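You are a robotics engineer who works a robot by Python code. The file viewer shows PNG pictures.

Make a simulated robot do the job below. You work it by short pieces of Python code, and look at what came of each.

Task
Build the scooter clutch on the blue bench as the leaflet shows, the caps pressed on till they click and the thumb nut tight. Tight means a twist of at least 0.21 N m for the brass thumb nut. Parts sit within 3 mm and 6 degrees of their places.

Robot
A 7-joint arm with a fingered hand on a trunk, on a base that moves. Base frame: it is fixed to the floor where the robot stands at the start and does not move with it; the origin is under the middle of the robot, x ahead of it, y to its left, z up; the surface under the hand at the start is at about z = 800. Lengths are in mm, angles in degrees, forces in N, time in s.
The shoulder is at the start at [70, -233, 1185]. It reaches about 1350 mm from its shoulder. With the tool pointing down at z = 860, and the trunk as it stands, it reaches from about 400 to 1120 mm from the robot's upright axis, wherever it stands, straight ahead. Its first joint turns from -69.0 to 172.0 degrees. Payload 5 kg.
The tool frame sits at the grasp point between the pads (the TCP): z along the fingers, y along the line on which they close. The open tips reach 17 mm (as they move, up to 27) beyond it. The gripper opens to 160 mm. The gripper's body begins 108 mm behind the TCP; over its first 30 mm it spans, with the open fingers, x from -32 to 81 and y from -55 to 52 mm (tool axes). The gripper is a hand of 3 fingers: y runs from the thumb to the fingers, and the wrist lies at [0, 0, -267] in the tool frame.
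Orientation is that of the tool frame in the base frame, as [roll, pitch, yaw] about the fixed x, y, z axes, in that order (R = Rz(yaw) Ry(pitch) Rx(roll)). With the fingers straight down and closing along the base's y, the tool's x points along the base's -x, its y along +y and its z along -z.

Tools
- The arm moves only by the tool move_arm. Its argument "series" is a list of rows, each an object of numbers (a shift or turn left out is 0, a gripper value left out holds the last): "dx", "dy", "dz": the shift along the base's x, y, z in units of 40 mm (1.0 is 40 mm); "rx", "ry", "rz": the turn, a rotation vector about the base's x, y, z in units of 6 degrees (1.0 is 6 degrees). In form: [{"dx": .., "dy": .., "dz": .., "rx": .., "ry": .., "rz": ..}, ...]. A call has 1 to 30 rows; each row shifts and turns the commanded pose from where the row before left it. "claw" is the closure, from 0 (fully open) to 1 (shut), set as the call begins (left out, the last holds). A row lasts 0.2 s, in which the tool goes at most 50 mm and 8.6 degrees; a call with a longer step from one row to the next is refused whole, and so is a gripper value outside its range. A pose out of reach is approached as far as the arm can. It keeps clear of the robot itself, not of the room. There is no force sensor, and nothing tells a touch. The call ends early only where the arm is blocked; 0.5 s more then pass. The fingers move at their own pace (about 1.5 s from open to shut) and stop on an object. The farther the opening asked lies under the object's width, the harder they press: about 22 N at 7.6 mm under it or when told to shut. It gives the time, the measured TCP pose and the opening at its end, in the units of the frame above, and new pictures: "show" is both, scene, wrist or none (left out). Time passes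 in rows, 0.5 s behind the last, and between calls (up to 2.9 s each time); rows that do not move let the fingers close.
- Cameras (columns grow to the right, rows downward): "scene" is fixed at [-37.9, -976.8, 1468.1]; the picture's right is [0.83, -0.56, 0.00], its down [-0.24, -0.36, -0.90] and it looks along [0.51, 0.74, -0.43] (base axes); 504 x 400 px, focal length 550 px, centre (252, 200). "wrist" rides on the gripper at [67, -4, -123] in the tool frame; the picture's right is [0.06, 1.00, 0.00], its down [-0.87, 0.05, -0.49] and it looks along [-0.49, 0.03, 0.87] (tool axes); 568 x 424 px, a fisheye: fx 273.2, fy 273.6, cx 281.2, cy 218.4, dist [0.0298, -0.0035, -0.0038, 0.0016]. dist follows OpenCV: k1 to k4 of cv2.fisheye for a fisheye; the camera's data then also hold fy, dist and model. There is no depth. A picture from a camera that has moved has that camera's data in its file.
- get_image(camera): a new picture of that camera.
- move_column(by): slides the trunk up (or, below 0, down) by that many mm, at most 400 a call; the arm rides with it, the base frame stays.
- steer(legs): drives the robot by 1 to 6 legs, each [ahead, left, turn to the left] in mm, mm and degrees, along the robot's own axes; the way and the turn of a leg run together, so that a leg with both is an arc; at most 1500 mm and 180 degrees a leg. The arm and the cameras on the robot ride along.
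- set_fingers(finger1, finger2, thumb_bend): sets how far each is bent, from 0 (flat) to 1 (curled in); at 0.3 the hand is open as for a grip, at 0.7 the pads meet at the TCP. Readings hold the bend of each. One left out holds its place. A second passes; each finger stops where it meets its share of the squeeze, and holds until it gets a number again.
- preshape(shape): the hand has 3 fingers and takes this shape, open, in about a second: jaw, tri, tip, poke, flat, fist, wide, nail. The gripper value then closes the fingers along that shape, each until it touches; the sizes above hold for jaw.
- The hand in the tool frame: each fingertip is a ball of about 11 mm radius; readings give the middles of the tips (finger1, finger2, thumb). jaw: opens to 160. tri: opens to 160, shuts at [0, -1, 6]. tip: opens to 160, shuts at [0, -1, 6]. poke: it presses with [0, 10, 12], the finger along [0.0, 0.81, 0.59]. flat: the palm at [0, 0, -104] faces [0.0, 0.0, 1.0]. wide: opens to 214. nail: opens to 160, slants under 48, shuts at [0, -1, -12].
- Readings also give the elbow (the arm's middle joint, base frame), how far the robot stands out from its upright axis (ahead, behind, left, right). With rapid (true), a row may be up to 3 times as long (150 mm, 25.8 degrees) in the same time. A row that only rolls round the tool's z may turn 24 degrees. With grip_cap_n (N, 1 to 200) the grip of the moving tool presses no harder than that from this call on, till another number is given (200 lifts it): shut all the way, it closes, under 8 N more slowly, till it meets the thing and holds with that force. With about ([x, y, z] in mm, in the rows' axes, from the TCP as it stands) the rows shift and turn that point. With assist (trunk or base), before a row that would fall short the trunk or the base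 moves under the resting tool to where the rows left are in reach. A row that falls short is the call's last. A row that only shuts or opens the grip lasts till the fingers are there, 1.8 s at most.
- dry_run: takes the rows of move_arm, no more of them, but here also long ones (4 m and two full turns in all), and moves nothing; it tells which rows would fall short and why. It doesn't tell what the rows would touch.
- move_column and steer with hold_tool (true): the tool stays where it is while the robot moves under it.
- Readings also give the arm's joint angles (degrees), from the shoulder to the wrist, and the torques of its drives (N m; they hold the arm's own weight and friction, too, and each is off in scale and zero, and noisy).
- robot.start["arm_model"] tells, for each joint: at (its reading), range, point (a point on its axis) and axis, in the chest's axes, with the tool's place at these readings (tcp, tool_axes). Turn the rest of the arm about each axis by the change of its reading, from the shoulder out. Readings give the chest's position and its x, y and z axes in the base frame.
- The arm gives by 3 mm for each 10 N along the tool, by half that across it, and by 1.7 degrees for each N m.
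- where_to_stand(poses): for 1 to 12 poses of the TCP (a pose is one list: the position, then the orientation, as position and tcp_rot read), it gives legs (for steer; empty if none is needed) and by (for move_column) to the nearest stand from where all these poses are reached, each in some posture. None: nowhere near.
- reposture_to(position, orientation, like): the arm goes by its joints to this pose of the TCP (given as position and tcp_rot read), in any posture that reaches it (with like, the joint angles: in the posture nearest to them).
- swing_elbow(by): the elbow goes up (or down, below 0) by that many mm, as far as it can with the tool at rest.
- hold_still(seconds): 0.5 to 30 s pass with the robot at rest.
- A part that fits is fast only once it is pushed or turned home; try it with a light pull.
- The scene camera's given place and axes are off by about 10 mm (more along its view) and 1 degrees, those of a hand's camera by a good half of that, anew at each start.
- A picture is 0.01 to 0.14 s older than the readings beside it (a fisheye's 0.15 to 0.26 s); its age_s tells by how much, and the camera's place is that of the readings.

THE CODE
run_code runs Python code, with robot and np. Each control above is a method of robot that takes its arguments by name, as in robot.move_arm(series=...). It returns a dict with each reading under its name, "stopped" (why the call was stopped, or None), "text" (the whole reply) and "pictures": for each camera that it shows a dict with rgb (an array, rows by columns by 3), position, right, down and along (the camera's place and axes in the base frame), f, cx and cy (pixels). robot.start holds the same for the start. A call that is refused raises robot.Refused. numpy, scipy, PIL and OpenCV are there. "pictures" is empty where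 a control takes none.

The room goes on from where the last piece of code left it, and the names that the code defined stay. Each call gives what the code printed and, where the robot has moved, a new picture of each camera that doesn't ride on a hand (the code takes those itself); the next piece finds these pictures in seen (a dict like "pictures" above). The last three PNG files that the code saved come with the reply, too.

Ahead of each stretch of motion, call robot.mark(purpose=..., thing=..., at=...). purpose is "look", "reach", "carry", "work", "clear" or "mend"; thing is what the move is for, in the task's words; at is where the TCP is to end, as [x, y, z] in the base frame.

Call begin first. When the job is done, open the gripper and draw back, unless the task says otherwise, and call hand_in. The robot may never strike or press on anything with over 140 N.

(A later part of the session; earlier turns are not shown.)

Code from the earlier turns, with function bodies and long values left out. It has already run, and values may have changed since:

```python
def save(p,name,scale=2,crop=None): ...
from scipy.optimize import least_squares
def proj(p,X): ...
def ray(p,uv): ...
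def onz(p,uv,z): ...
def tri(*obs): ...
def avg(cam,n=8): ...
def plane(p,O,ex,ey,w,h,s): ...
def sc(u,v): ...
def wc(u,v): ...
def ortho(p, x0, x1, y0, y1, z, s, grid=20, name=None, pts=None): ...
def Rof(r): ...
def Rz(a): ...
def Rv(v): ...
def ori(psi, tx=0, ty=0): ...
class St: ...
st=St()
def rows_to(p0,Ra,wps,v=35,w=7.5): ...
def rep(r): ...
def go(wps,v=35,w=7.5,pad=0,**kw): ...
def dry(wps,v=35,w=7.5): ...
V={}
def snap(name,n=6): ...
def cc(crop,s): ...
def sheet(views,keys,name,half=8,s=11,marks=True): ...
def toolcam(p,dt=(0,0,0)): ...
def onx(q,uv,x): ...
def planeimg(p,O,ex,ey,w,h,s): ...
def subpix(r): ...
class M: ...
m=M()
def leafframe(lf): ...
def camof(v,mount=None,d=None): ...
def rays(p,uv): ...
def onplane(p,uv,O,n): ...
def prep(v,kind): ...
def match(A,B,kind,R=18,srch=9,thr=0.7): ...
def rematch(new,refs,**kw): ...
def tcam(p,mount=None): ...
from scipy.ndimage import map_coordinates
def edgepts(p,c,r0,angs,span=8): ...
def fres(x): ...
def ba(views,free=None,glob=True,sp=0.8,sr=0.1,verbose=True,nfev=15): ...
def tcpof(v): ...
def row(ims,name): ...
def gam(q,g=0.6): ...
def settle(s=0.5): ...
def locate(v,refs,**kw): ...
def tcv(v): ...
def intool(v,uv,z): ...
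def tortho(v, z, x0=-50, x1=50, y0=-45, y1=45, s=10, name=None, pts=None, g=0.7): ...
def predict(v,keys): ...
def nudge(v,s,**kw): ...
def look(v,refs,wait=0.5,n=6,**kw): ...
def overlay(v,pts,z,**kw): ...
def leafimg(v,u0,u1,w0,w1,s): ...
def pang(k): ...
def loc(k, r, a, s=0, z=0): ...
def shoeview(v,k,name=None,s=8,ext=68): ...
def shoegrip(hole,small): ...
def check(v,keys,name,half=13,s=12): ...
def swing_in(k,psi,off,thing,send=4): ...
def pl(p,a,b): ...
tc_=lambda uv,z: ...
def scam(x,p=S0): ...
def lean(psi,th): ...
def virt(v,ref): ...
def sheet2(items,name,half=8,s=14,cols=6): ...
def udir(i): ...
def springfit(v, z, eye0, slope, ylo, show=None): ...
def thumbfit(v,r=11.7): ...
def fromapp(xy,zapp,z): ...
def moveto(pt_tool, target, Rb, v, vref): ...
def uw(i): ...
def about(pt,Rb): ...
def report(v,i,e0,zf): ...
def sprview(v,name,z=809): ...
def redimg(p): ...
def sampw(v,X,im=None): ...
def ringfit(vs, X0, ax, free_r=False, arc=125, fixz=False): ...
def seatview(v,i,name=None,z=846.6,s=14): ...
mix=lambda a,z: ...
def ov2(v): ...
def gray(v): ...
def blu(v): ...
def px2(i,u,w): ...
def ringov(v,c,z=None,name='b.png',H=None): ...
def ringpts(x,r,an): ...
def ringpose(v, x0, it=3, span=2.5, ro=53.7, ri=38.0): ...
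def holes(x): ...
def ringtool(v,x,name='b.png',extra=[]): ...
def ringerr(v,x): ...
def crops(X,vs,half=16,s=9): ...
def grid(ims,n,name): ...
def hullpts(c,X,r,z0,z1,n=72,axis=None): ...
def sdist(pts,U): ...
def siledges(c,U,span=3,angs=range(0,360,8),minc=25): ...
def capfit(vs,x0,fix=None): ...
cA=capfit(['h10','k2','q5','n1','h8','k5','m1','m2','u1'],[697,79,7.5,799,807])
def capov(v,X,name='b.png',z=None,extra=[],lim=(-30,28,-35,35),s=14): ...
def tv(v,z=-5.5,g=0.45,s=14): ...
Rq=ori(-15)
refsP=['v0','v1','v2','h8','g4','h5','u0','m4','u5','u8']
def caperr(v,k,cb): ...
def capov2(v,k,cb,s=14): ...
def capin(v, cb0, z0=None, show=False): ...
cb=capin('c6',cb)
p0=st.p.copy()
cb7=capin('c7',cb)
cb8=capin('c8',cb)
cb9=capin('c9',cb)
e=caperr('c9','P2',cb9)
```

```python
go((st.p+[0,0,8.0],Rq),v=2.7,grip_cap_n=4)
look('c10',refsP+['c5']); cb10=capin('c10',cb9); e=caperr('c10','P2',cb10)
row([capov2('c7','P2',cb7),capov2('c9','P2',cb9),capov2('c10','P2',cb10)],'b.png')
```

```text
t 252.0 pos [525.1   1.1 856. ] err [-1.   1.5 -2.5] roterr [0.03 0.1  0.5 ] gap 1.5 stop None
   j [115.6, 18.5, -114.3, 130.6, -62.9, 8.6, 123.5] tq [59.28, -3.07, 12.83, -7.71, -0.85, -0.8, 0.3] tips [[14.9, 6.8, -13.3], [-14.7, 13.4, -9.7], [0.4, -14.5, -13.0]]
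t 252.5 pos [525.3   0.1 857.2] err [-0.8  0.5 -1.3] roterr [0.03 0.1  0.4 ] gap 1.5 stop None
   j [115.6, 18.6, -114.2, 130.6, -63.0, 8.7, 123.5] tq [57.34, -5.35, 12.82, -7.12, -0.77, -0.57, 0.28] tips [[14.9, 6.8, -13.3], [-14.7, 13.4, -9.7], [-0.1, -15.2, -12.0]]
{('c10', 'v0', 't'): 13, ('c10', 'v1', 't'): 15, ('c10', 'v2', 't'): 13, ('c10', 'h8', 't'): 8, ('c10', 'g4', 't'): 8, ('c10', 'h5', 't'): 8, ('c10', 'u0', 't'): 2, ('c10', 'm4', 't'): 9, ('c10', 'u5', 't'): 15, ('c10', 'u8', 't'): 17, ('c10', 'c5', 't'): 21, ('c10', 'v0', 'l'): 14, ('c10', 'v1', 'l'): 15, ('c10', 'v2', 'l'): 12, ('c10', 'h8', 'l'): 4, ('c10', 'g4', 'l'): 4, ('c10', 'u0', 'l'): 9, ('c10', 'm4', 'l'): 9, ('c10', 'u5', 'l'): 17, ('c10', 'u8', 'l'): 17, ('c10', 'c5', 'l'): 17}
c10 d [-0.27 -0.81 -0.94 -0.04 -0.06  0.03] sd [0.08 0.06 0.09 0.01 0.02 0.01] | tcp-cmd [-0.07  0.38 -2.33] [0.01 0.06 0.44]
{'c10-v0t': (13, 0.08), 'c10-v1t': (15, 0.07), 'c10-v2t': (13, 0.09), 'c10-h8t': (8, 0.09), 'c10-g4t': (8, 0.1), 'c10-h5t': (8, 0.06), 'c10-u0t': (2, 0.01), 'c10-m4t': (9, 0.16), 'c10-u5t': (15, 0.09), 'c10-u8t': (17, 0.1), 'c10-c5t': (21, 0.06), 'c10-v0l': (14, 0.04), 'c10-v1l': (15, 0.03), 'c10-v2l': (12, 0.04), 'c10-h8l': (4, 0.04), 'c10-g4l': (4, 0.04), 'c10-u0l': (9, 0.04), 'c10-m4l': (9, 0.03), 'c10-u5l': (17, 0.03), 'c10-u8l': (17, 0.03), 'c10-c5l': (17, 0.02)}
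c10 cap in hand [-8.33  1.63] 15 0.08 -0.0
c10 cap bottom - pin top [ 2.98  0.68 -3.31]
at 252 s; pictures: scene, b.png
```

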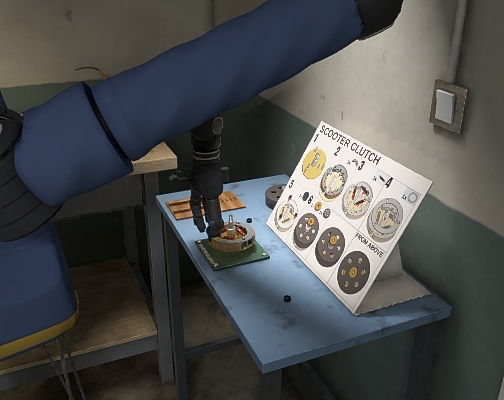

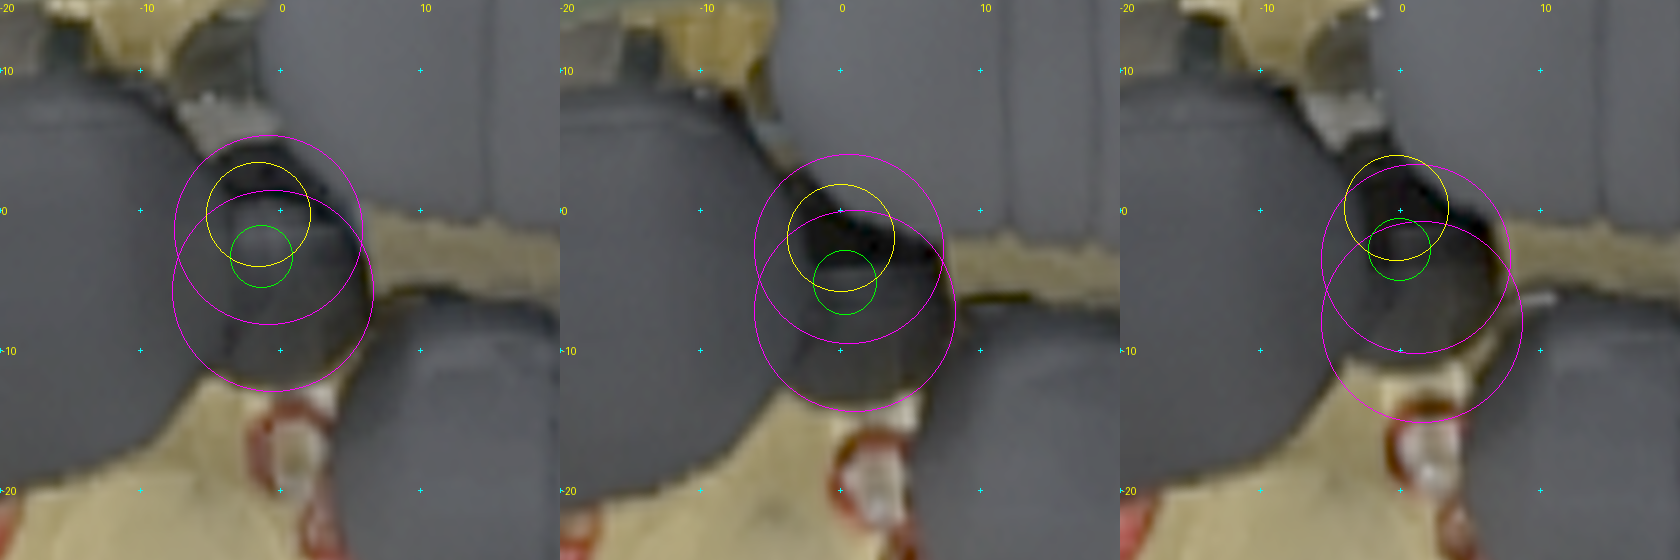

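```python
robot.mark(purpose='clear',thing='cap 1',at=[float(st.p[0]),float(st.p[1]),885.0])
r=robot.move_arm(series=[{'dx':0.0}]*2,claw=1-20/160,grip_cap_n=6); rep(r)
Rc=ori(-12); XA=np.r_[cA[:2],806.5]; capT=np.array([-7.2,0.2,-5.6]); gA=XA-Rc@capT; print(gA)
p0=st.p.copy(); hov=gA+[0.8,-1.2,17]
go((p0+[0,0,24],Rq),v=12)
look('c11',refsP+['c5'],wait=0)
robot.mark(purpose='reach',thing='cap 2',at=[float(x) for x in gA])
go([(p0+[12,10,52],Rq),(np.r_[p0[:2]*0.35+hov[:2]*0.65,908],Rc),(np.r_[p0[:2]*0.03+hov[:2]*0.97,862],Rc),(hov,Rc)],v=26)
refsA=['v0','v1','n1','s1','h8','g6','u1','u8','c5']
look('d1',refsA)
P,Rr=tcpof('d1'); print(Rr.T@(XA-P)); capov('d1',XA); save(V['d1'],'a.png',2)
d1=capfit(['d1'],cA,fix=[7.3,799.2,806.5])
```

```text
t 253.8 pos [526.1  -0.2 858.7] err [-0.   0.2  0.2] roterr [ 0.  -0.   0.4] gap 18.0 stop None
   j [115.7, 18.6, -114.2, 130.7, -63.0, 8.7, 123.6] tq [54.07, -5.01, 12.65, -8.41, -0.27, -0.86, 0.41] tips [[14.9, 20.1, -12.4], [-15.9, 20.8, -11.3], [-0.6, -21.7, -13.3]]
[688.36200264  81.04928777 800.9       ]
t 254.7 pos [524.6  -0.4 880.6] err [-1.5  0.  -1.9] roterr [ 0.  -0.   0.4] gap 19.2 stop None
   j [117.3, 19.3, -112.7, 130.8, -63.7, 11.1, 123.6] tq [54.57, -4.89, 12.95, -7.65, -0.13, -0.71, 0.21] tips [[14.9, 20.1, -10.5], [-15.9, 20.8, -11.3], [-0.6, -21.7, -13.3]]
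{('c11', 'v0', 't'): 13, ('c11', 'v1', 't'): 15, ('c11', 'v2', 't'): 15, ('c11', 'h8', 't'): 13, ('c11', 'g4', 't'): 12, ('c11', 'h5', 't'): 11, ('c11', 'u0', 't'): 5, ('c11', 'm4', 't'): 7, ('c11', 'u5', 't'): 11, ('c11', 'u8', 't'): 14, ('c11', 'c5', 't'): 19, ('c11', 'v0', 'l'): 20, ('c11', 'v1', 'l'): 18, ('c11', 'v2', 'l'): 19, ('c11', 'h8', 'l'): 8, ('c11', 'g4', 'l'): 2, ('c11', 'u0', 'l'): 17, ('c11', 'm4', 'l'): 12, ('c11', 'u5', 'l'): 22, ('c11', 'u8', 'l'): 21, ('c11', 'c5', 'l'): 18}
c11 d [-0.23 -0.23 -1.79 -0.01 -0.07 -0.01] sd [0.1  0.07 0.11 0.01 0.02 0.01] | tcp-cmd [ 0.63  0.47 -3.85] [ 0.09 -0.06  0.38]
{'c11-v0t': (13, 0.12), 'c11-v1t': (15, 0.1), 'c11-v2t': (15, 0.08), 'c11-h8t': (13, 0.1), 'c11-g4t': (12, 0.06), 'c11-h5t': (11, 0.13), 'c11-u0t': (5, 0.06), 'c11-m4t': (7, 0.12), 'c11-u5t': (11, 0.05), 'c11-u8t': (14, 0.06), 'c11-c5t': (19, 0.06), 'c11-v0l': (20, 0.03), 'c11-v1l': (18, 0.05), 'c11-v2l': (19, 0.03), 'c11-h8l': (8, 0.02), 'c11-g4l': (2, 0.11), 'c11-u0l': (17, 0.04), 'c11-m4l': (12, 0.04), 'c11-u5l': (22, 0.02), 'c11-u8l': (21, 0.02), 'c11-c5l': (18, 0.03)}
t 257.3 pos [687.2  82.7 817.2] err [-2.   2.9 -0.7] roterr [0.06 0.29 0.3 ] gap 19.2 stop None
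   j [110.9, 9.6, -118.1, 104.9, -61.5, 13.8, 105.3] tq [65.92, -1.57, 14.65, -8.17, -0.21, -1.0, 0.29] tips [[14.9, 20.1, -10.5], [-15.9, 20.8, -11.3], [-0.6, -21.7, -13.3]]
t 257.8 pos [687.1  82.8 817.6] err [-2.1  3.  -0.3] roterr [0.16 0.27 0.3 ] gap 19.2 stop None
   j [110.9, 9.6, -118.1, 104.9, -61.5, 13.8, 105.3] tq [66.21, -0.84, 15.18, -9.09, 0.08, -0.92, 0.26] tips [[14.9, 20.1, -10.5], [-15.9, 20.8, -11.3], [-0.6, -21.7, -13.3]]
{('d1', 'v0', 't'): 7, ('d1', 'v1', 't'): 5, ('d1', 'n1', 't'): 4, ('d1', 's1', 't'): 2, ('d1', 'h8', 't'): 2, ('d1', 'g6', 't'): 2, ('d1', 'u1', 't'): 3, ('d1', 'c5', 't'): 1, ('d1', 'v0', 'l'): 1, ('d1', 'v1', 'l'): 1, ('d1', 's1', 'l'): 1, ('d1', 'h8', 'l'): 1, ('d1', 'u1', 'l'): 1, ('d1', 'u8', 'l'): 1, ('d1', 'c5', 'l'): 1}
d1 d [-0.58 -0.89  0.5  -0.01  0.04  0.01] sd [0.16 0.19 0.15 0.03 0.07 0.03] | tcp-cmd [-1.58  1.03 -0.85] [0.08 0.12 0.35]
{'d1-v0t': (7, 0.06), 'd1-v1t': (5, 0.32), 'd1-n1t': (4, 0.07), 'd1-s1t': (2, 0.16), 'd1-h8t': (2, 0.46), 'd1-g6t': (2, 0.17), 'd1-u1t': (3, 0.05), 'd1-c5t': (1, 0.21), 'd1-v0l': (1, 0.05), 'd1-v1l': (1, 0.05), 'd1-s1l': (1, 0.12), 'd1-h8l': (1, 0.06), 'd1-u1l': (1, 0.02), 'd1-u8l': (1, 0.03), 'd1-c5l': (1, 0.03)}
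[-7.95047715  0.47224322 10.5289066 ]
[695.48  79.52   7.3  799.2  806.5 ] {'d1': (16, 0.12)}
at 258 s; pictures: scene, b.png, a.png
```

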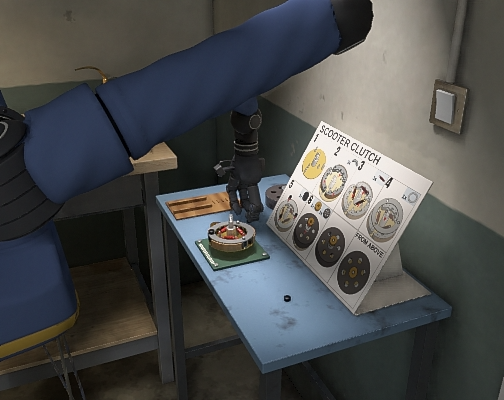

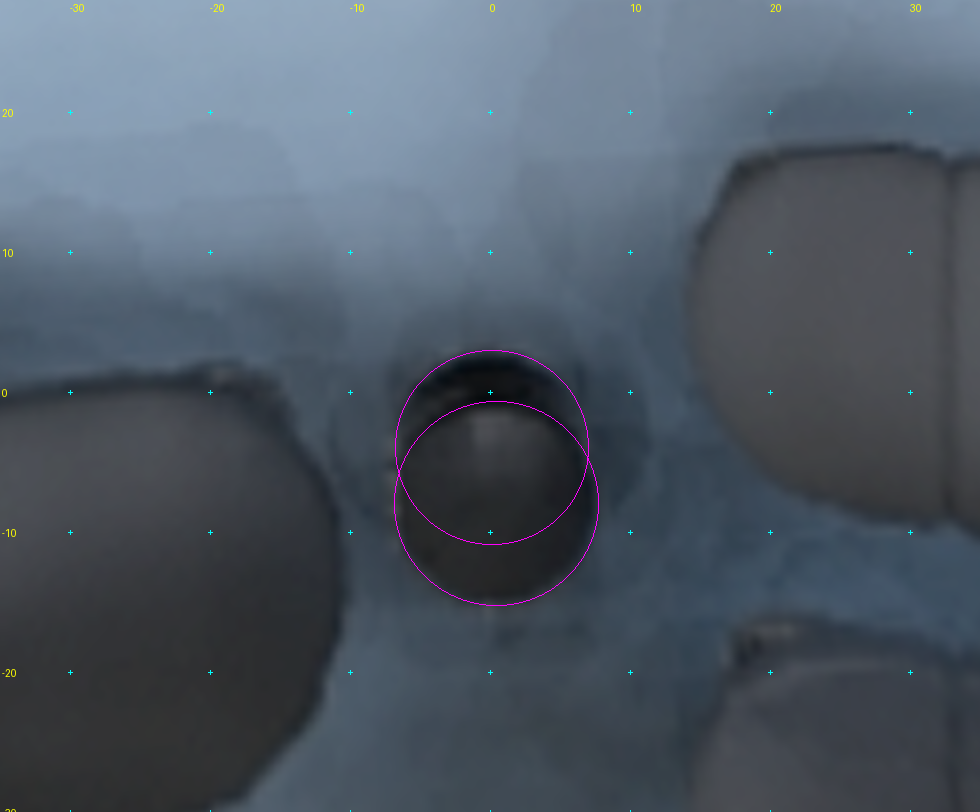

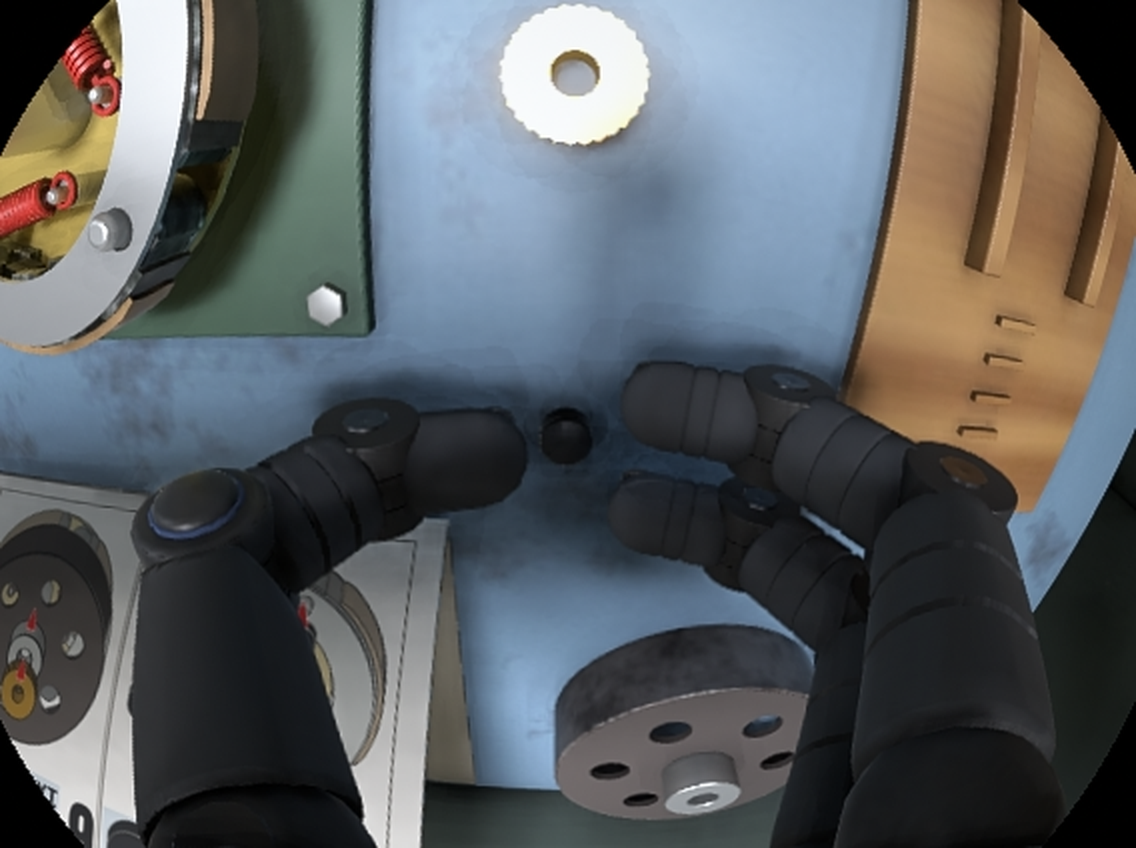

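```python
XA=np.r_[d1[:2],806.5]
g=moveto(np.array([-7.1,0.0,-5.5]),XA,Rc,0,'d1'); print(g-st.p)
go((g,Rc),v=7)
look('d2',refsA+['d1'])
P,Rr=tcpof('d2'); t=Rr.T@(XA-P); print(t)
if abs(t[0]+7.2)<1.3 and abs(t[1]-0.0)<2 and abs(t[2]+5.6)<1.1:
    r=robot.move_arm(series=[{'dx':0.0}]*5,claw=1,grip_cap_n=6); rep(r)
    look('d3',refsA+['d1'],wait=0.5)
    P,Rr=tcpof('d3'); t=Rr.T@(XA-P); print(t); cb=capin('d3',t+[0,0,7.3])
    robot.mark(purpose='carry',thing='cap 2',at=[float(m.L['P1'][0]-6),float(m.L['P1'][1]-3),854.0])
    go((st.p+[0,0,22],Rc),v=6)
    look('d4',refsA+['d1']); cb=capin('d4',cb)
    row([tv(v) for v in ['d2','d3']]+[capov2('d4','P1',cb)],'a.png')
```

```text
[  0.92876916   0.08903466 -16.03038823]
t 258.7 pos [688.7  81.6 801.3] err [-1.4  1.7 -0.6] roterr [0.16 0.27 0.3 ] gap 19.2 stop None
   j [109.6, 9.4, -118.6, 104.3, -61.1, 12.6, 104.9] tq [66.38, -0.98, 14.0, -9.21, 0.04, -0.72, 0.28] tips [[14.9, 20.1, -10.5], [-15.9, 20.8, -11.3], [-0.6, -21.7, -13.3]]
t 259.2 pos [688.6  81.7 801.7] err [-1.5  1.8 -0.2] roterr [0.14 0.18 0.3 ] gap 19.2 stop None
   j [109.6, 9.4, -118.6, 104.4, -61.1, 12.6, 105.0] tq [66.12, -1.56, 15.25, -9.61, -0.15, -0.76, 0.31] tips [[14.9, 20.1, -10.5], [-15.9, 20.8, -11.3], [-0.6, -21.7, -13.3]]
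{('d2', 'v0', 't'): 8, ('d2', 'v1', 't'): 6, ('d2', 'n1', 't'): 5, ('d2', 's1', 't'): 3, ('d2', 'h8', 't'): 3, ('d2', 'g6', 't'): 2, ('d2', 'u1', 't'): 4, ('d2', 'u8', 't'): 2, ('d2', 'c5', 't'): 2, ('d2', 'd1', 't'): 10}
d2 d [-1.82  0.16  0.59 -0.03 -0.    0.08] sd [0.15 0.11 0.13 0.02 0.06 0.02] | tcp-cmd [-0.73  0.8  -1.6 ] [0.05 0.02 0.32]
{'d2-v0t': (8, 0.05), 'd2-v1t': (6, 0.21), 'd2-n1t': (5, 0.04), 'd2-s1t': (3, 0.1), 'd2-h8t': (3, 0.41), 'd2-g6t': (2, 0.12), 'd2-u1t': (4, 0.07), 'd2-u8t': (2, 0.17), 'd2-c5t': (2, 0.45), 'd2-d1t': (10, 0.12)}
[-6.23811909  0.05649427 -6.2380998 ]
t 260.7 pos [688.6  81.5 801.4] err [-1.5  1.6 -0.5] roterr [0.14 0.18 0.3 ] gap 4.1 stop None
   j [109.6, 9.4, -118.6, 104.3, -61.1, 12.6, 104.9] tq [65.11, -2.93, 15.65, -8.7, -0.25, -0.81, 0.41] tips [[15.1, 8.4, -13.1], [-15.0, 13.9, -11.5], [-0.2, -14.8, -13.5]]
t 261.2 pos [688.7  81.5 801.4] err [-1.4  1.6 -0.5] roterr [0.14 0.18 0.3 ] gap 4.1 stop None
   j [109.6, 9.4, -118.6, 104.3, -61.1, 12.6, 104.9] tq [63.76, -2.42, 15.76, -8.77, -0.02, -0.92, 0.34] tips [[15.1, 8.4, -13.1], [-15.0, 13.9, -11.5], [-0.2, -14.8, -13.5]]
{('d3', 'v0', 't'): 5, ('d3', 'v1', 't'): 4, ('d3', 'n1', 't'): 5, ('d3', 's1', 't'): 3, ('d3', 'h8', 't'): 1, ('d3', 'g6', 't'): 3, ('d3', 'u1', 't'): 4, ('d3', 'u8', 't'): 1, ('d3', 'c5', 't'): 1, ('d3', 'd1', 't'): 4, ('d3', 'v0', 'l'): 1, ('d3', 'v1', 'l'): 1, ('d3', 'u1', 'l'): 1, ('d3', 'u8', 'l'): 1, ('d3', 'c5', 'l'): 1}
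d3 d [-1.62  0.14  0.59 -0.02  0.04  0.08] sd [0.13 0.16 0.13 0.02 0.06 0.02] | tcp-cmd [-0.48  0.61 -1.94] [0.07 0.04 0.32]
{'d3-v0t': (5, 0.07), 'd3-v1t': (4, 0.21), 'd3-n1t': (5, 0.06), 'd3-s1t': (3, 0.12), 'd3-h8t': (1, 0.31), 'd3-g6t': (3, 0.07), 'd3-u1t': (4, 0.04), 'd3-u8t': (1, 0.11), 'd3-c5t': (1, 0.25), 'd3-d1t': (4, 0.18), 'd3-v0l': (1, 0.04), 'd3-v1l': (1, 0.05), 'd3-u1l': (1, 0.07), 'd3-u8l': (1, 0.08), 'd3-c5l': (1, 0.1)}
[-5.94652488  0.19290763 -6.57464927]
d3 cap in hand [-6.21  0.93] 25 0.12 0.09
t 262.3 pos [690.2  82.8 823.2] err [ 0.1  2.9 -0.7] roterr [0.14 0.18 0.3 ] gap 3.9 stop None
   j [111.1, 9.6, -118.2, 104.8, -61.4, 14.0, 105.2] tq [63.93, -2.32, 13.53, -11.61, -0.31, -0.72, 0.15] tips [[15.1, 8.4, -13.1], [-13.8, 14.8, -11.5], [-0.2, -14.8, -13.5]]
t 262.8 pos [690.2  82.9 822.8] err [ 0.1  3.  -1.1] roterr [0.16 0.27 0.3 ] gap 3.6 stop None
   j [111.1, 9.6, -118.2, 104.7, -61.4, 14.0, 105.2] tq [64.25, -0.93, 14.64, -7.86, -0.41, -0.79, 0.28] tips [[15.1, 8.4, -13.1], [-13.8, 14.8, -11.5], [-0.2, -14.8, -13.5]]
{('d4', 'v0', 't'): 11, ('d4', 'v1', 't'): 6, ('d4', 'n1', 't'): 5, ('d4', 's1', 't'): 4, ('d4', 'h8', 't'): 2, ('d4', 'g6', 't'): 2, ('d4', 'u1', 't'): 6, ('d4', 'u8', 't'): 3, ('d4', 'c5', 't'): 1, ('d4', 'd1', 't'): 9, ('d4', 'v0', 'l'): 3, ('d4', 'v1', 'l'): 3, ('d4', 's1', 'l'): 1, ('d4', 'h8', 'l'): 3, ('d4', 'u1', 'l'): 1, ('d4', 'u8', 'l'): 3, ('d4', 'c5', 'l'): 4, ('d4', 'd1', 'l'): 1}
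d4 d [-1.24 -0.16 -0.07 -0.04  0.09  0.05] sd [0.12 0.12 0.11 0.02 0.05 0.02] | tcp-cmd [-0.28  0.76 -2.66] [0.09 0.17 0.32]
{'d4-v0t': (11, 0.1), 'd4-v1t': (6, 0.18), 'd4-n1t': (5, 0.07), 'd4-s1t': (4, 0.09), 'd4-h8t': (2, 0.34), 'd4-g6t': (2, 0.12), 'd4-u1t': (6, 0.04), 'd4-u8t': (3, 0.23), 'd4-c5t': (1, 0.06), 'd4-d1t': (9, 0.13), 'd4-v0l': (3, 0.06), 'd4-v1l': (3, 0.03), 'd4-s1l': (1, 0.12), 'd4-h8l': (3, 0.03), 'd4-u1l': (1, 0.02), 'd4-u8l': (3, 0.05), 'd4-c5l': (4, 0.06), 'd4-d1l': (1, 0.03)}
d4 cap in hand [-6.23  1.33] 27 0.15 0.11
at 263 s; pictures: scene, a.png
```

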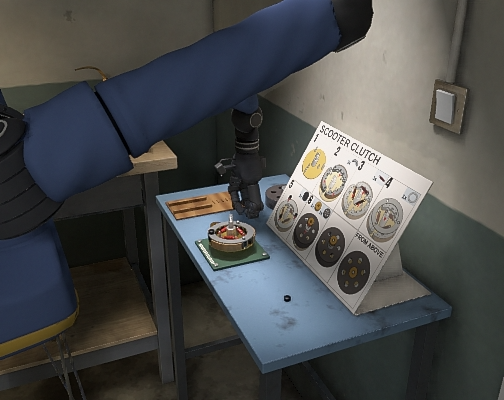

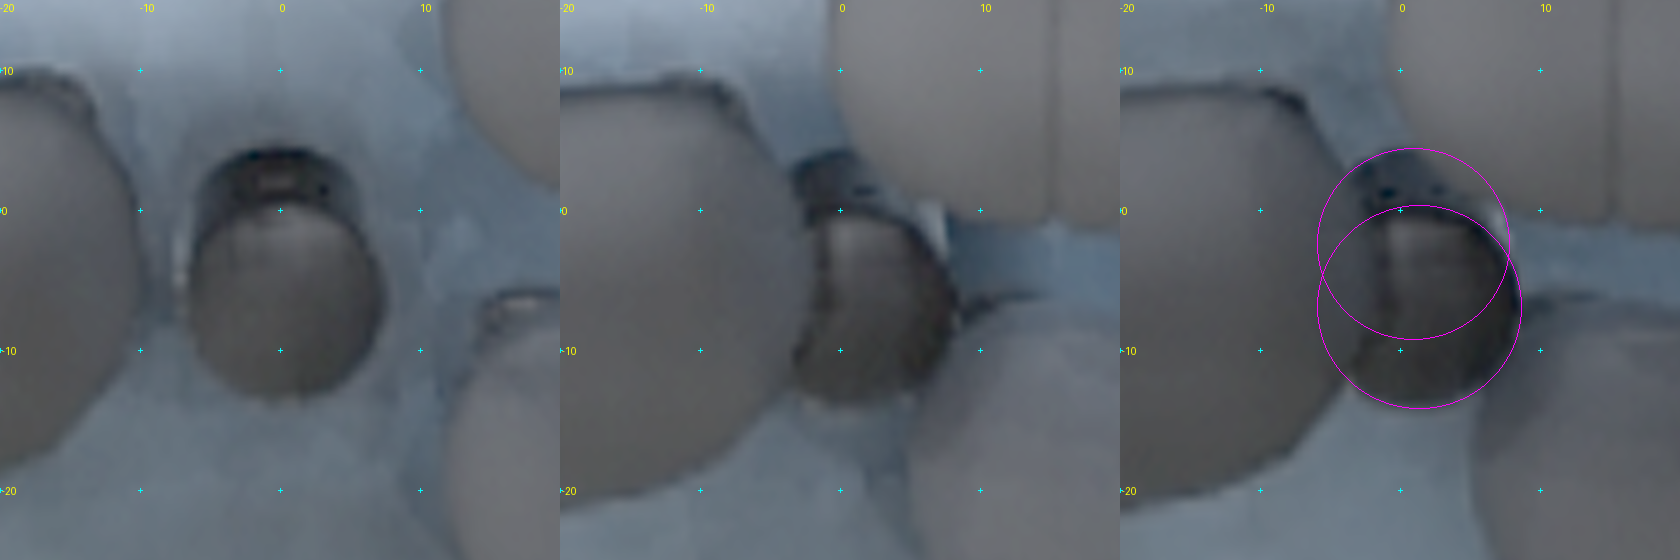

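```python
Rq=ori(25)
h=m.L['P1']+[0,0,5.0]-Rq@cb-np.array([-0.6,1.2,-1.0]); p0=st.p.copy(); print(h)
for k in ['S','P2','P3']: print(k,(Rq.T@(m.L[k]-h+[0,0,11])).round(1))
go([(np.r_[p0[:2]*0.85+h[:2]*0.15,868],ori(0)),(np.r_[p0[:2]*0.25+h[:2]*0.75+[3,0],882],ori(23)),(np.r_[h[:2],876],Rq)],v=20)
go((h,Rq),v=7)
look('d5',refsP+['c5','d1']); cb=capin('d5',cb); e=caperr('d5','P1',cb); row([capov2('d5','P1',cb)],'b.png'); save(V['d5'],'a.png',2)
```

```text
[606.62373184   1.90711039 863.88013554]
S [ 39.2  -6.  -42.9]
P2 [69.4 28.9 -4.3]
P3 [ 54.2 -49.8  -4.3]
t 265.0 pos [603.2   1.9 876.7] err [-3.4 -0.   0.7] roterr [-0.32 -0.26 -0.  ] gap 2.8 stop None
   j [119.8, 17.5, -119.3, 121.7, -59.5, 14.0, 75.6] tq [58.33, -5.1, 12.94, -9.27, -0.14, -0.93, 0.3] tips [[14.4, 7.7, -12.7], [-13.8, 14.8, -11.5], [-0.2, -14.8, -13.5]]
t 265.8 pos [605.1   3.7 863.9] err [-1.5  1.8  0. ] roterr [-0.4  -0.08 -0.1 ] gap 2.8 stop None
   j [119.2, 17.0, -120.1, 121.3, -58.9, 13.3, 75.5] tq [57.86, -3.91, 13.77, -10.04, -0.27, -0.87, 0.32] tips [[14.4, 7.7, -12.7], [-13.8, 14.8, -11.5], [-0.2, -14.8, -13.5]]
t 266.3 pos [605.    3.7 863.9] err [-1.6  1.8  0. ] roterr [-0.4  -0.08  0.  ] gap 2.8 stop None
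   j [119.2, 17.0, -120.1, 121.3, -58.9, 13.3, 75.5] tq [57.82, -3.86, 12.88, -10.7, -0.32, -0.82, 0.24] tips [[14.4, 7.7, -12.7], [-13.8, 14.8, -11.5], [-0.2, -14.8, -13.5]]
{('d5', 'v0', 't'): 13, ('d5', 'v1', 't'): 12, ('d5', 'v2', 't'): 7, ('d5', 'h8', 't'): 6, ('d5', 'g4', 't'): 3, ('d5', 'h5', 't'): 6, ('d5', 'u0', 't'): 11, ('d5', 'm4', 't'): 9, ('d5', 'u5', 't'): 2, ('d5', 'u8', 't'): 6, ('d5', 'c5', 't'): 3, ('d5', 'd1', 't'): 1, ('d5', 'v0', 'l'): 6, ('d5', 'v1', 'l'): 4, ('d5', 'v2', 'l'): 7, ('d5', 'h8', 'l'): 6, ('d5', 'u0', 'l'): 5, ('d5', 'm4', 'l'): 1, ('d5', 'u5', 'l'): 4, ('d5', 'u8', 'l'): 4, ('d5', 'c5', 'l'): 2}
d5 d [-0.68 -0.27 -0.56 -0.05 -0.03  0.08] sd [0.12 0.1  0.12 0.02 0.04 0.02] | tcp-cmd [-1.08  0.29 -0.86] [-0.35 -0.08 -0.05]
{'d5-v0t': (13, 0.12), 'd5-v1t': (12, 0.14), 'd5-v2t': (7, 0.15), 'd5-h8t': (6, 0.15), 'd5-g4t': (3, 0.16), 'd5-h5t': (6, 0.23), 'd5-u0t': (11, 0.1), 'd5-m4t': (9, 0.17), 'd5-u5t': (2, 0.05), 'd5-u8t': (6, 0.12), 'd5-c5t': (3, 0.07), 'd5-d1t': (1, 1.06), 'd5-v0l': (6, 0.04), 'd5-v1l': (4, 0.02), 'd5-v2l': (7, 0.03), 'd5-h8l': (6, 0.04), 'd5-u0l': (5, 0.03), 'd5-m4l': (1, 0.07), 'd5-u5l': (4, 0.02), 'd5-u8l': (4, 0.03), 'd5-c5l': (2, 0.05)}
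d5 cap in hand [-6.05  0.79] 23 0.12 0.1
d5 cap bottom - pin top [-0.41 -1.49  5.13]
at 266 s; pictures: scene, b.png, a.png
```

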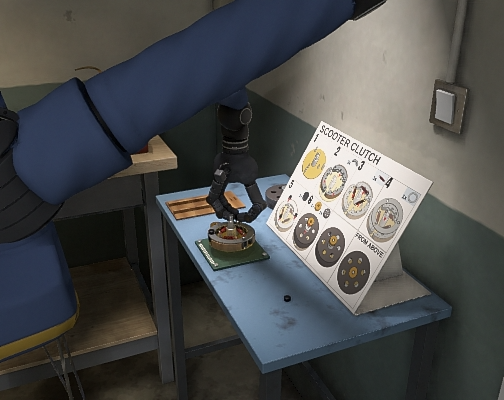

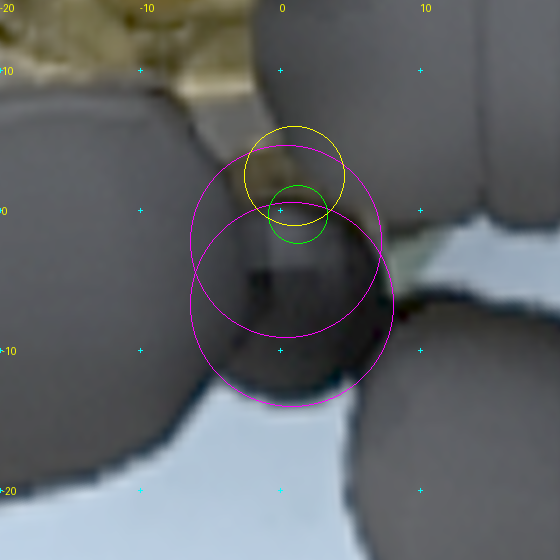

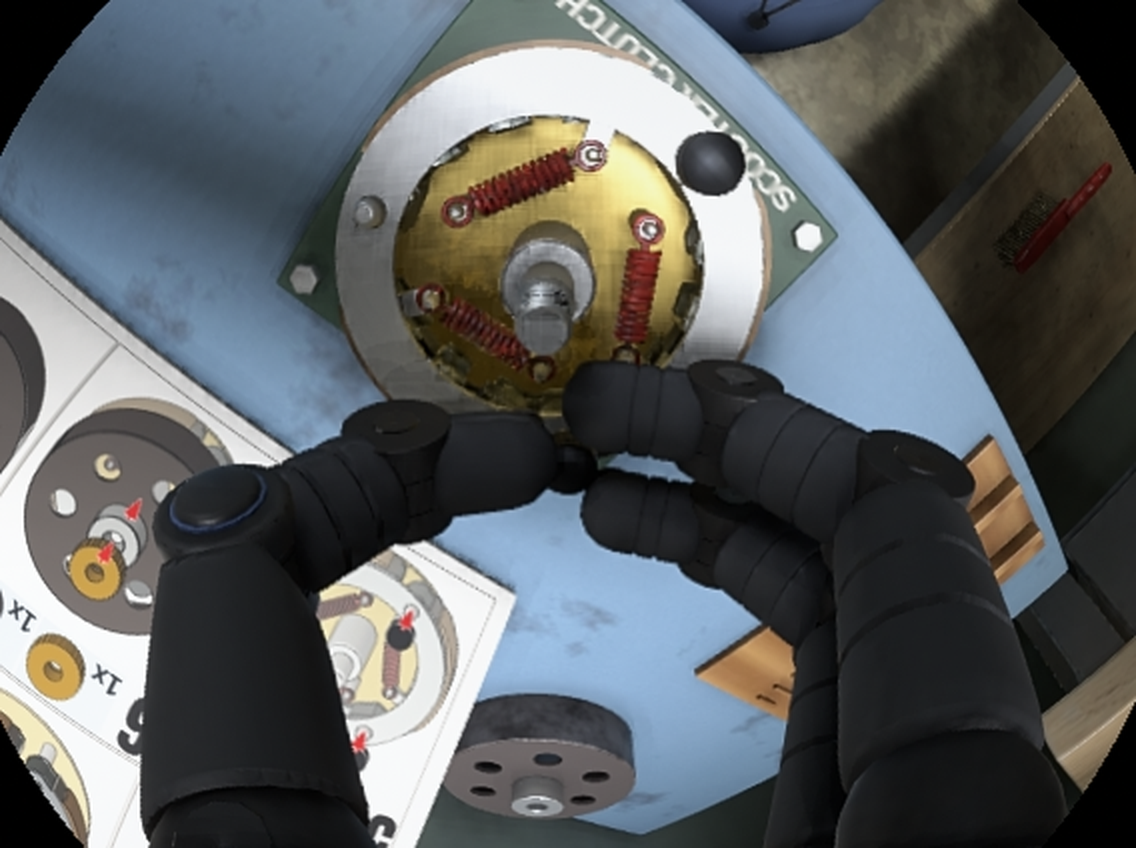

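```python
k1=capfit(['c11','d5'],[m.L['P2'][0],m.L['P2'][1],7.3,852,859.3]); print(m.L['P2'])
go((st.p+np.r_[-0.9*e[:2],-e[2]+0.9],Rq),v=2.2)
look('d6',refsP+['c5','d5']); cb=capin('d6',cb); e=caperr('d6','P1',cb)
grid(crops(np.r_[m.L['P2'][:2],856],['c11','d5'],half=22,s=10)+[capov2('d6','P1',cb,s=11)],3,'b.png')
```

```text
[531.66  -1.2    7.28 853.01 860.17] {'c11': (42, 0.18), 'd5': (45, 0.17)}
[531.52232775  -1.25138436 857.1823826 ]
t 267.3 pos [605.8   4.8 859. ] err [-1.2  1.6 -0.7] roterr [-0.4  -0.08  0.  ] gap 2.7 stop None
   j [118.7, 16.8, -120.2, 121.1, -58.9, 12.9, 75.5] tq [56.87, -4.89, 11.67, -9.16, 0.0, -1.11, 0.14] tips [[14.4, 7.7, -12.7], [-13.8, 14.8, -11.5], [-0.2, -14.8, -13.5]]
t 267.8 pos [605.8   4.7 859. ] err [-1.2  1.5 -0.7] roterr [-0.4  -0.08  0.  ] gap 2.7 stop None
   j [118.7, 16.8, -120.2, 121.1, -58.8, 12.9, 75.5] tq [58.25, -3.54, 12.81, -9.76, -0.27, -0.92, 0.21] tips [[14.4, 7.7, -12.7], [-13.8, 14.8, -11.5], [-0.2, -14.8, -13.5]]
{('d6', 'v0', 't'): 18, ('d6', 'v1', 't'): 13, ('d6', 'v2', 't'): 5, ('d6', 'h8', 't'): 6, ('d6', 'g4', 't'): 5, ('d6', 'h5', 't'): 5, ('d6', 'u0', 't'): 11, ('d6', 'm4', 't'): 7, ('d6', 'u5', 't'): 4, ('d6', 'u8', 't'): 7, ('d6', 'c5', 't'): 3, ('d6', 'd5', 't'): 34, ('d6', 'v0', 'l'): 6, ('d6', 'v1', 'l'): 4, ('d6', 'v2', 'l'): 7, ('d6', 'h8', 'l'): 7, ('d6', 'u0', 'l'): 6, ('d6', 'm4', 'l'): 2, ('d6', 'u5', 'l'): 5, ('d6', 'u8', 'l'): 5, ('d6', 'c5', 'l'): 4, ('d6', 'd5', 'l'): 7}
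d6 d [-0.88 -0.86  0.31 -0.02 -0.01  0.04] sd [0.09 0.08 0.09 0.01 0.03 0.01] | tcp-cmd [-0.71  0.48 -1.24] [-0.34 -0.1  -0.04]
{'d6-v0t': (18, 0.13), 'd6-v1t': (13, 0.13), 'd6-v2t': (5, 0.15), 'd6-h8t': (6, 0.15), 'd6-g4t': (5, 0.08), 'd6-h5t': (5, 0.19), 'd6-u0t': (11, 0.06), 'd6-m4t': (7, 0.12), 'd6-u5t': (4, 0.06), 'd6-u8t': (7, 0.17), 'd6-c5t': (3, 0.06), 'd6-d5t': (34, 0.13), 'd6-v0l': (6, 0.04), 'd6-v1l': (4, 0.01), 'd6-v2l': (7, 0.05), 'd6-h8l': (7, 0.05), 'd6-u0l': (6, 0.03), 'd6-m4l': (2, 0.07), 'd6-u5l': (5, 0.05), 'd6-u8l': (5, 0.04), 'd6-c5l': (4, 0.03), 'd6-d5l': (7, 0.03)}
d6 cap in hand [-6.21  0.85] 17 0.14 0.07
d6 cap bottom - pin top [0.45 0.16 0.52]
at 268 s; pictures: scene, b.png
```

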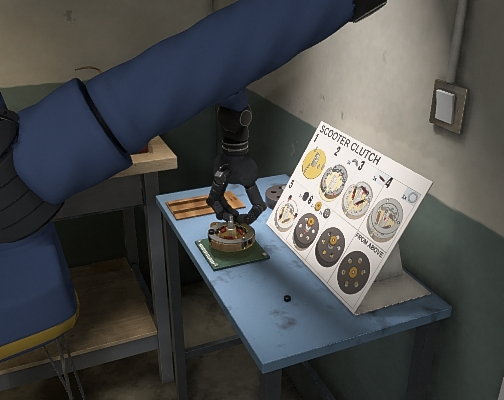

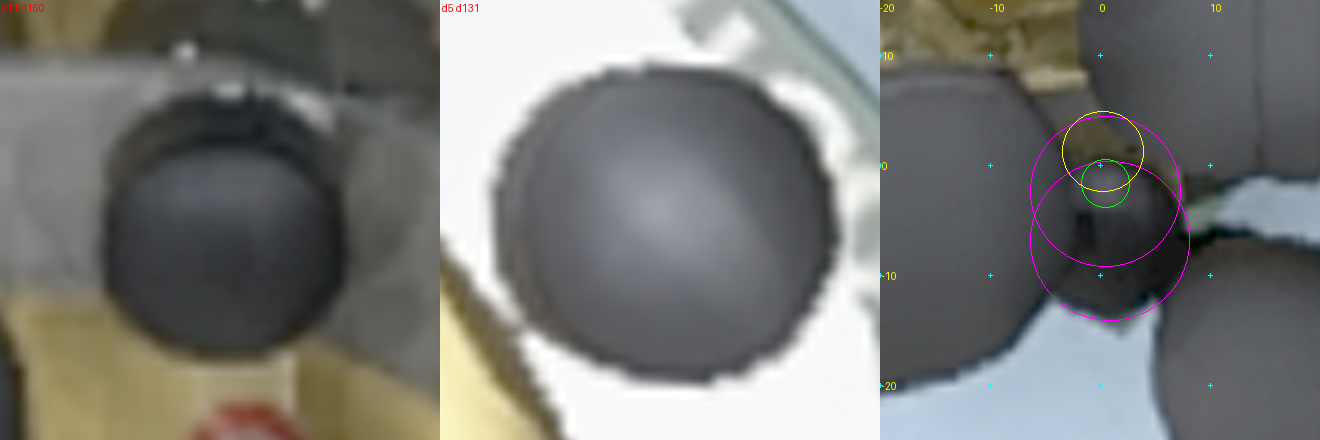

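```python
go((st.p+[-0.3,-0.1,-3.3],Rq),v=1.7)
look('d7',refsP+['c5','d5']); cb7=capin('d7',cb); e=caperr('d7','P1',cb7)
if np.linalg.norm(e[:2])<1.0 and e[2]<-2.0:
    robot.mark(purpose='work',thing='cap 2',at=[float(st.p[0]),float(st.p[1]),853.0])
    go((st.p+[0,0,-8.5],Rq),v=1.8,grip_cap_n=12)
    look('d8',refsP+['c5','d5']); cb8=capin('d8',cb7); e=caperr('d8','P1',cb8)
    row([capov2('d7','P1',cb7),capov2('d8','P1',cb8)],'b.png')
```

```text
t 268.5 pos [604.9   5.8 855.3] err [-1.8  2.7 -1.1] roterr [-0.4  -0.08  0.  ] gap 2.7 stop None
   j [118.4, 16.7, -120.3, 121.0, -58.8, 12.7, 75.4] tq [59.92, -3.9, 13.75, -9.55, -0.26, -1.87, 0.09] tips [[14.4, 7.7, -12.7], [-13.8, 14.8, -11.5], [-0.2, -14.8, -13.5]]
t 269.0 pos [604.9   5.8 855.4] err [-1.8  2.7 -1. ] roterr [-0.36 -0.17  0.  ] gap 2.7 stop None
   j [118.4, 16.8, -120.3, 121.0, -58.8, 12.6, 75.4] tq [58.62, -3.19, 13.64, -10.04, -0.24, -1.82, 0.33] tips [[14.4, 7.7, -12.7], [-13.8, 14.8, -11.5], [-0.2, -14.8, -13.5]]
{('d7', 'v0', 't'): 15, ('d7', 'v1', 't'): 12, ('d7', 'v2', 't'): 5, ('d7', 'h8', 't'): 6, ('d7', 'g4', 't'): 5, ('d7', 'h5', 't'): 6, ('d7', 'u0', 't'): 14, ('d7', 'm4', 't'): 5, ('d7', 'u5', 't'): 2, ('d7', 'u8', 't'): 7, ('d7', 'c5', 't'): 3, ('d7', 'd5', 't'): 31, ('d7', 'v0', 'l'): 7, ('d7', 'v1', 'l'): 4, ('d7', 'v2', 'l'): 8, ('d7', 'h8', 'l'): 7, ('d7', 'g4', 'l'): 1, ('d7', 'u0', 'l'): 7, ('d7', 'm4', 'l'): 2, ('d7', 'u5', 'l'): 6, ('d7', 'u8', 'l'): 5, ('d7', 'c5', 'l'): 4, ('d7', 'd5', 'l'): 7}
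d7 d [-0.14 -1.15  1.12 -0.04  0.08  0.01] sd [0.13 0.08 0.13 0.02 0.04 0.01] | tcp-cmd [-0.24  0.79 -1.12] [-0.34 -0.11 -0.04]
{'d7-v0t': (15, 0.11), 'd7-v1t': (12, 0.14), 'd7-v2t': (5, 0.14), 'd7-h8t': (6, 0.2), 'd7-g4t': (5, 0.17), 'd7-h5t': (6, 0.16), 'd7-u0t': (14, 0.07), 'd7-m4t': (5, 0.1), 'd7-u5t': (2, 0.08), 'd7-u8t': (7, 0.1), 'd7-c5t': (3, 0.07), 'd7-d5t': (31, 0.15), 'd7-v0l': (7, 0.02), 'd7-v1l': (4, 0.01), 'd7-v2l': (8, 0.04), 'd7-h8l': (7, 0.04), 'd7-g4l': (1, 0.18), 'd7-u0l': (7, 0.02), 'd7-m4l': (2, 0.06), 'd7-u5l': (6, 0.03), 'd7-u8l': (5, 0.03), 'd7-c5l': (4, 0.04), 'd7-d5l': (7, 0.02)}
d7 cap in hand [-6.05 -0.6 ] 12 0.21 -0.06
d7 cap bottom - pin top [ 1.08 -1.01 -2.65]
at 269 s; pictures: scene
```

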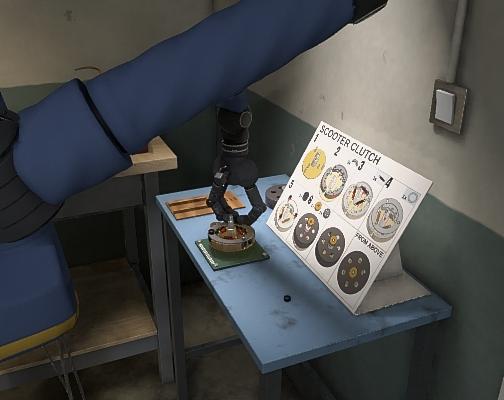

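```python
row([capov2('d6','P1',cb),capov2('d7','P1',cb),tv('d7')],'b.png'); caperr('d7','P1',cb)
```

```text
d7 cap bottom - pin top [ 0.62  0.37 -2.66]
at 269 s; pictures: b.png
```

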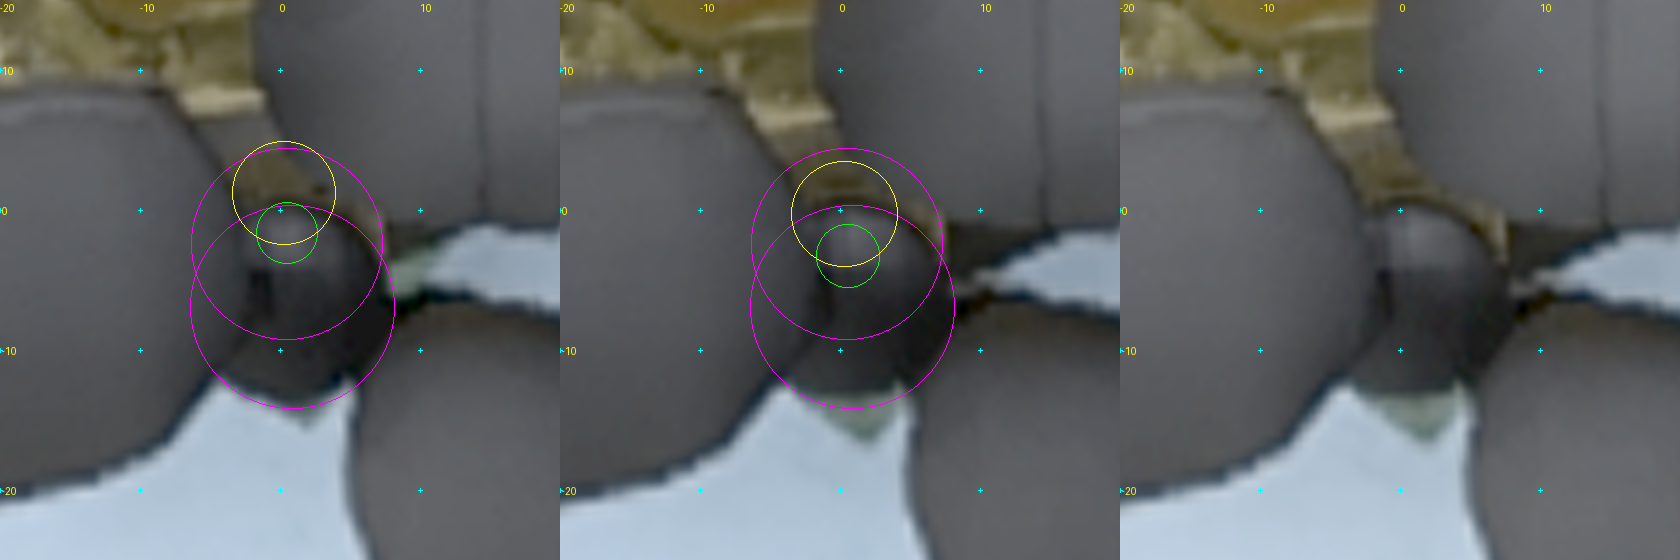

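```python
robot.mark(purpose='work',thing='cap 2',at=[float(st.p[0]),float(st.p[1]),853.0])
go((st.p+[-0.5,-0.3,-8.5],Rq),v=1.8,grip_cap_n=12)
look('d8',refsP+['c5','d5']); e=caperr('d8','P1',cb)
go((st.p+[0,0,9.5],Rq),v=2.7,grip_cap_n=4)
look('d9',refsP+['c5','d5']); e=caperr('d9','P1',cb)
def seatov(v,k,zb=853.0):
    P,Rr=tcpof(v); return capov2(v,k,Rr.T@(np.r_[m.L[k][:2],zb]-P))
row([seatov('d7','P1'),seatov('d8','P1'),seatov('d9','P1')],'b.png')
row([seatov('c7','P2'),seatov('c9','P2'),seatov('c10','P2')],'c.png')
```

```text
t 270.2 pos [605.6   4.6 852.5] err [-0.6  1.8  4.6] roterr [-0.33 -0.48 -0.  ] gap 4.1 stop None
   j [118.1, 16.8, -120.4, 121.1, -58.8, 12.0, 75.4] tq [46.52, -6.81, 5.2, -9.89, 0.16, -1.9, 0.19] tips [[15.1, 4.6, -14.8], [-14.2, 14.0, -12.0], [0.0, -15.1, -13.7]]
t 270.7 pos [605.6   4.6 852.4] err [-0.6  1.8  4.5] roterr [-0.33 -0.48 -0.  ] gap 4.0 stop None
   j [118.1, 16.8, -120.4, 121.1, -58.7, 12.0, 75.4] tq [47.06, -5.95, 7.1, -9.13, 0.1, -1.94, 0.23] tips [[15.1, 4.6, -14.8], [-14.2, 14.0, -12.0], [0.0, -15.1, -13.7]]
{('d8', 'v0', 't'): 14, ('d8', 'v1', 't'): 10, ('d8', 'v2', 't'): 5, ('d8', 'h8', 't'): 5, ('d8', 'g4', 't'): 3, ('d8', 'h5', 't'): 5, ('d8', 'u0', 't'): 12, ('d8', 'm4', 't'): 7, ('d8', 'u5', 't'): 4, ('d8', 'u8', 't'): 8, ('d8', 'c5', 't'): 5, ('d8', 'd5', 't'): 22, ('d8', 'v0', 'l'): 7, ('d8', 'v1', 'l'): 4, ('d8', 'v2', 'l'): 7, ('d8', 'h8', 'l'): 7, ('d8', 'g4', 'l'): 1, ('d8', 'u0', 'l'): 6, ('d8', 'm4', 'l'): 2, ('d8', 'u5', 'l'): 6, ('d8', 'u8', 'l'): 5, ('d8', 'c5', 'l'): 4, ('d8', 'd5', 'l'): 7}
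d8 d [-0.28 -1.01  0.37  0.03  0.09  0.08] sd [0.12 0.09 0.13 0.02 0.04 0.02] | tcp-cmd [-0.22  0.79  4.51] [-0.17 -0.38 -0.04]
{'d8-v0t': (14, 0.15), 'd8-v1t': (10, 0.12), 'd8-v2t': (5, 0.17), 'd8-h8t': (5, 0.16), 'd8-g4t': (3, 0.06), 'd8-h5t': (5, 0.17), 'd8-u0t': (12, 0.09), 'd8-m4t': (7, 0.18), 'd8-u5t': (4, 0.13), 'd8-u8t': (8, 0.13), 'd8-c5t': (5, 0.1), 'd8-d5t': (22, 0.15), 'd8-v0l': (7, 0.03), 'd8-v1l': (4, 0.04), 'd8-v2l': (7, 0.03), 'd8-h8l': (7, 0.04), 'd8-g4l': (1, 0.55), 'd8-u0l': (6, 0.02), 'd8-m4l': (2, 0.07), 'd8-u5l': (6, 0.02), 'd8-u8l': (5, 0.02), 'd8-c5l': (4, 0.04), 'd8-d5l': (7, 0.02)}
d8 cap bottom - pin top [ 0.14  0.08 -5.49]
t 271.9 pos [604.8   5.  855.9] err [-1.4  2.2 -1.5] roterr [-0.4  -0.08 -0.1 ] gap 2.1 stop None
   j [118.3, 16.9, -120.1, 121.0, -59.1, 12.6, 75.4] tq [60.14, -3.68, 13.79, -11.39, -0.58, -1.41, 0.45] tips [[15.8, 8.5, -12.9], [-15.2, 14.1, -11.0], [0.6, -15.5, -11.8]]
t 272.4 pos [604.8   5.1 856.1] err [-1.4  2.3 -1.3] roterr [-0.4  -0.08 -0.1 ] gap 2.0 stop None
   j [118.3, 16.8, -120.1, 121.0, -59.1, 12.6, 75.4] tq [60.5, -4.0, 14.09, -9.83, -0.32, -1.45, 0.2] tips [[15.8, 8.5, -12.9], [-15.2, 14.1, -11.0], [0.6, -15.5, -11.8]]
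{('d9', 'v0', 't'): 16, ('d9', 'v1', 't'): 13, ('d9', 'v2', 't'): 6, ('d9', 'h8', 't'): 6, ('d9', 'g4', 't'): 5, ('d9', 'h5', 't'): 7, ('d9', 'u0', 't'): 11, ('d9', 'm4', 't'): 5, ('d9', 'u5', 't'): 2, ('d9', 'u8', 't'): 6, ('d9', 'c5', 't'): 3, ('d9', 'd5', 't'): 29, ('d9', 'v0', 'l'): 6, ('d9', 'v1', 'l'): 4, ('d9', 'v2', 'l'): 7, ('d9', 'h8', 'l'): 6, ('d9', 'u0', 'l'): 6, ('d9', 'm4', 'l'): 3, ('d9', 'u5', 'l'): 5, ('d9', 'u8', 'l'): 5, ('d9', 'c5', 'l'): 5, ('d9', 'd5', 'l'): 7}
d9 d [ 0.41  0.15  0.55  0.05  0.06 -0.03] sd [0.12 0.08 0.13 0.02 0.04 0.01] | tcp-cmd [ 0.16  1.08 -1.66] [-0.36 -0.04 -0.02]
{'d9-v0t': (16, 0.14), 'd9-v1t': (13, 0.12), 'd9-v2t': (6, 0.15), 'd9-h8t': (6, 0.14), 'd9-g4t': (5, 0.18), 'd9-h5t': (7, 0.17), 'd9-u0t': (11, 0.06), 'd9-m4t': (5, 0.14), 'd9-u5t': (2, 0.05), 'd9-u8t': (6, 0.11), 'd9-c5t': (3, 0.04), 'd9-d5t': (29, 0.12), 'd9-v0l': (6, 0.05), 'd9-v1l': (4, 0.02), 'd9-v2l': (7, 0.03), 'd9-h8l': (6, 0.03), 'd9-u0l': (6, 0.04), 'd9-m4l': (3, 0.06), 'd9-u5l': (5, 0.03), 'd9-u8l': (5, 0.02), 'd9-c5l': (5, 0.04), 'd9-d5l': (7, 0.04)}
d9 cap bottom - pin top [ 0.51  0.37 -2.21]
at 272 s; pictures: scene, b.png, c.png
```

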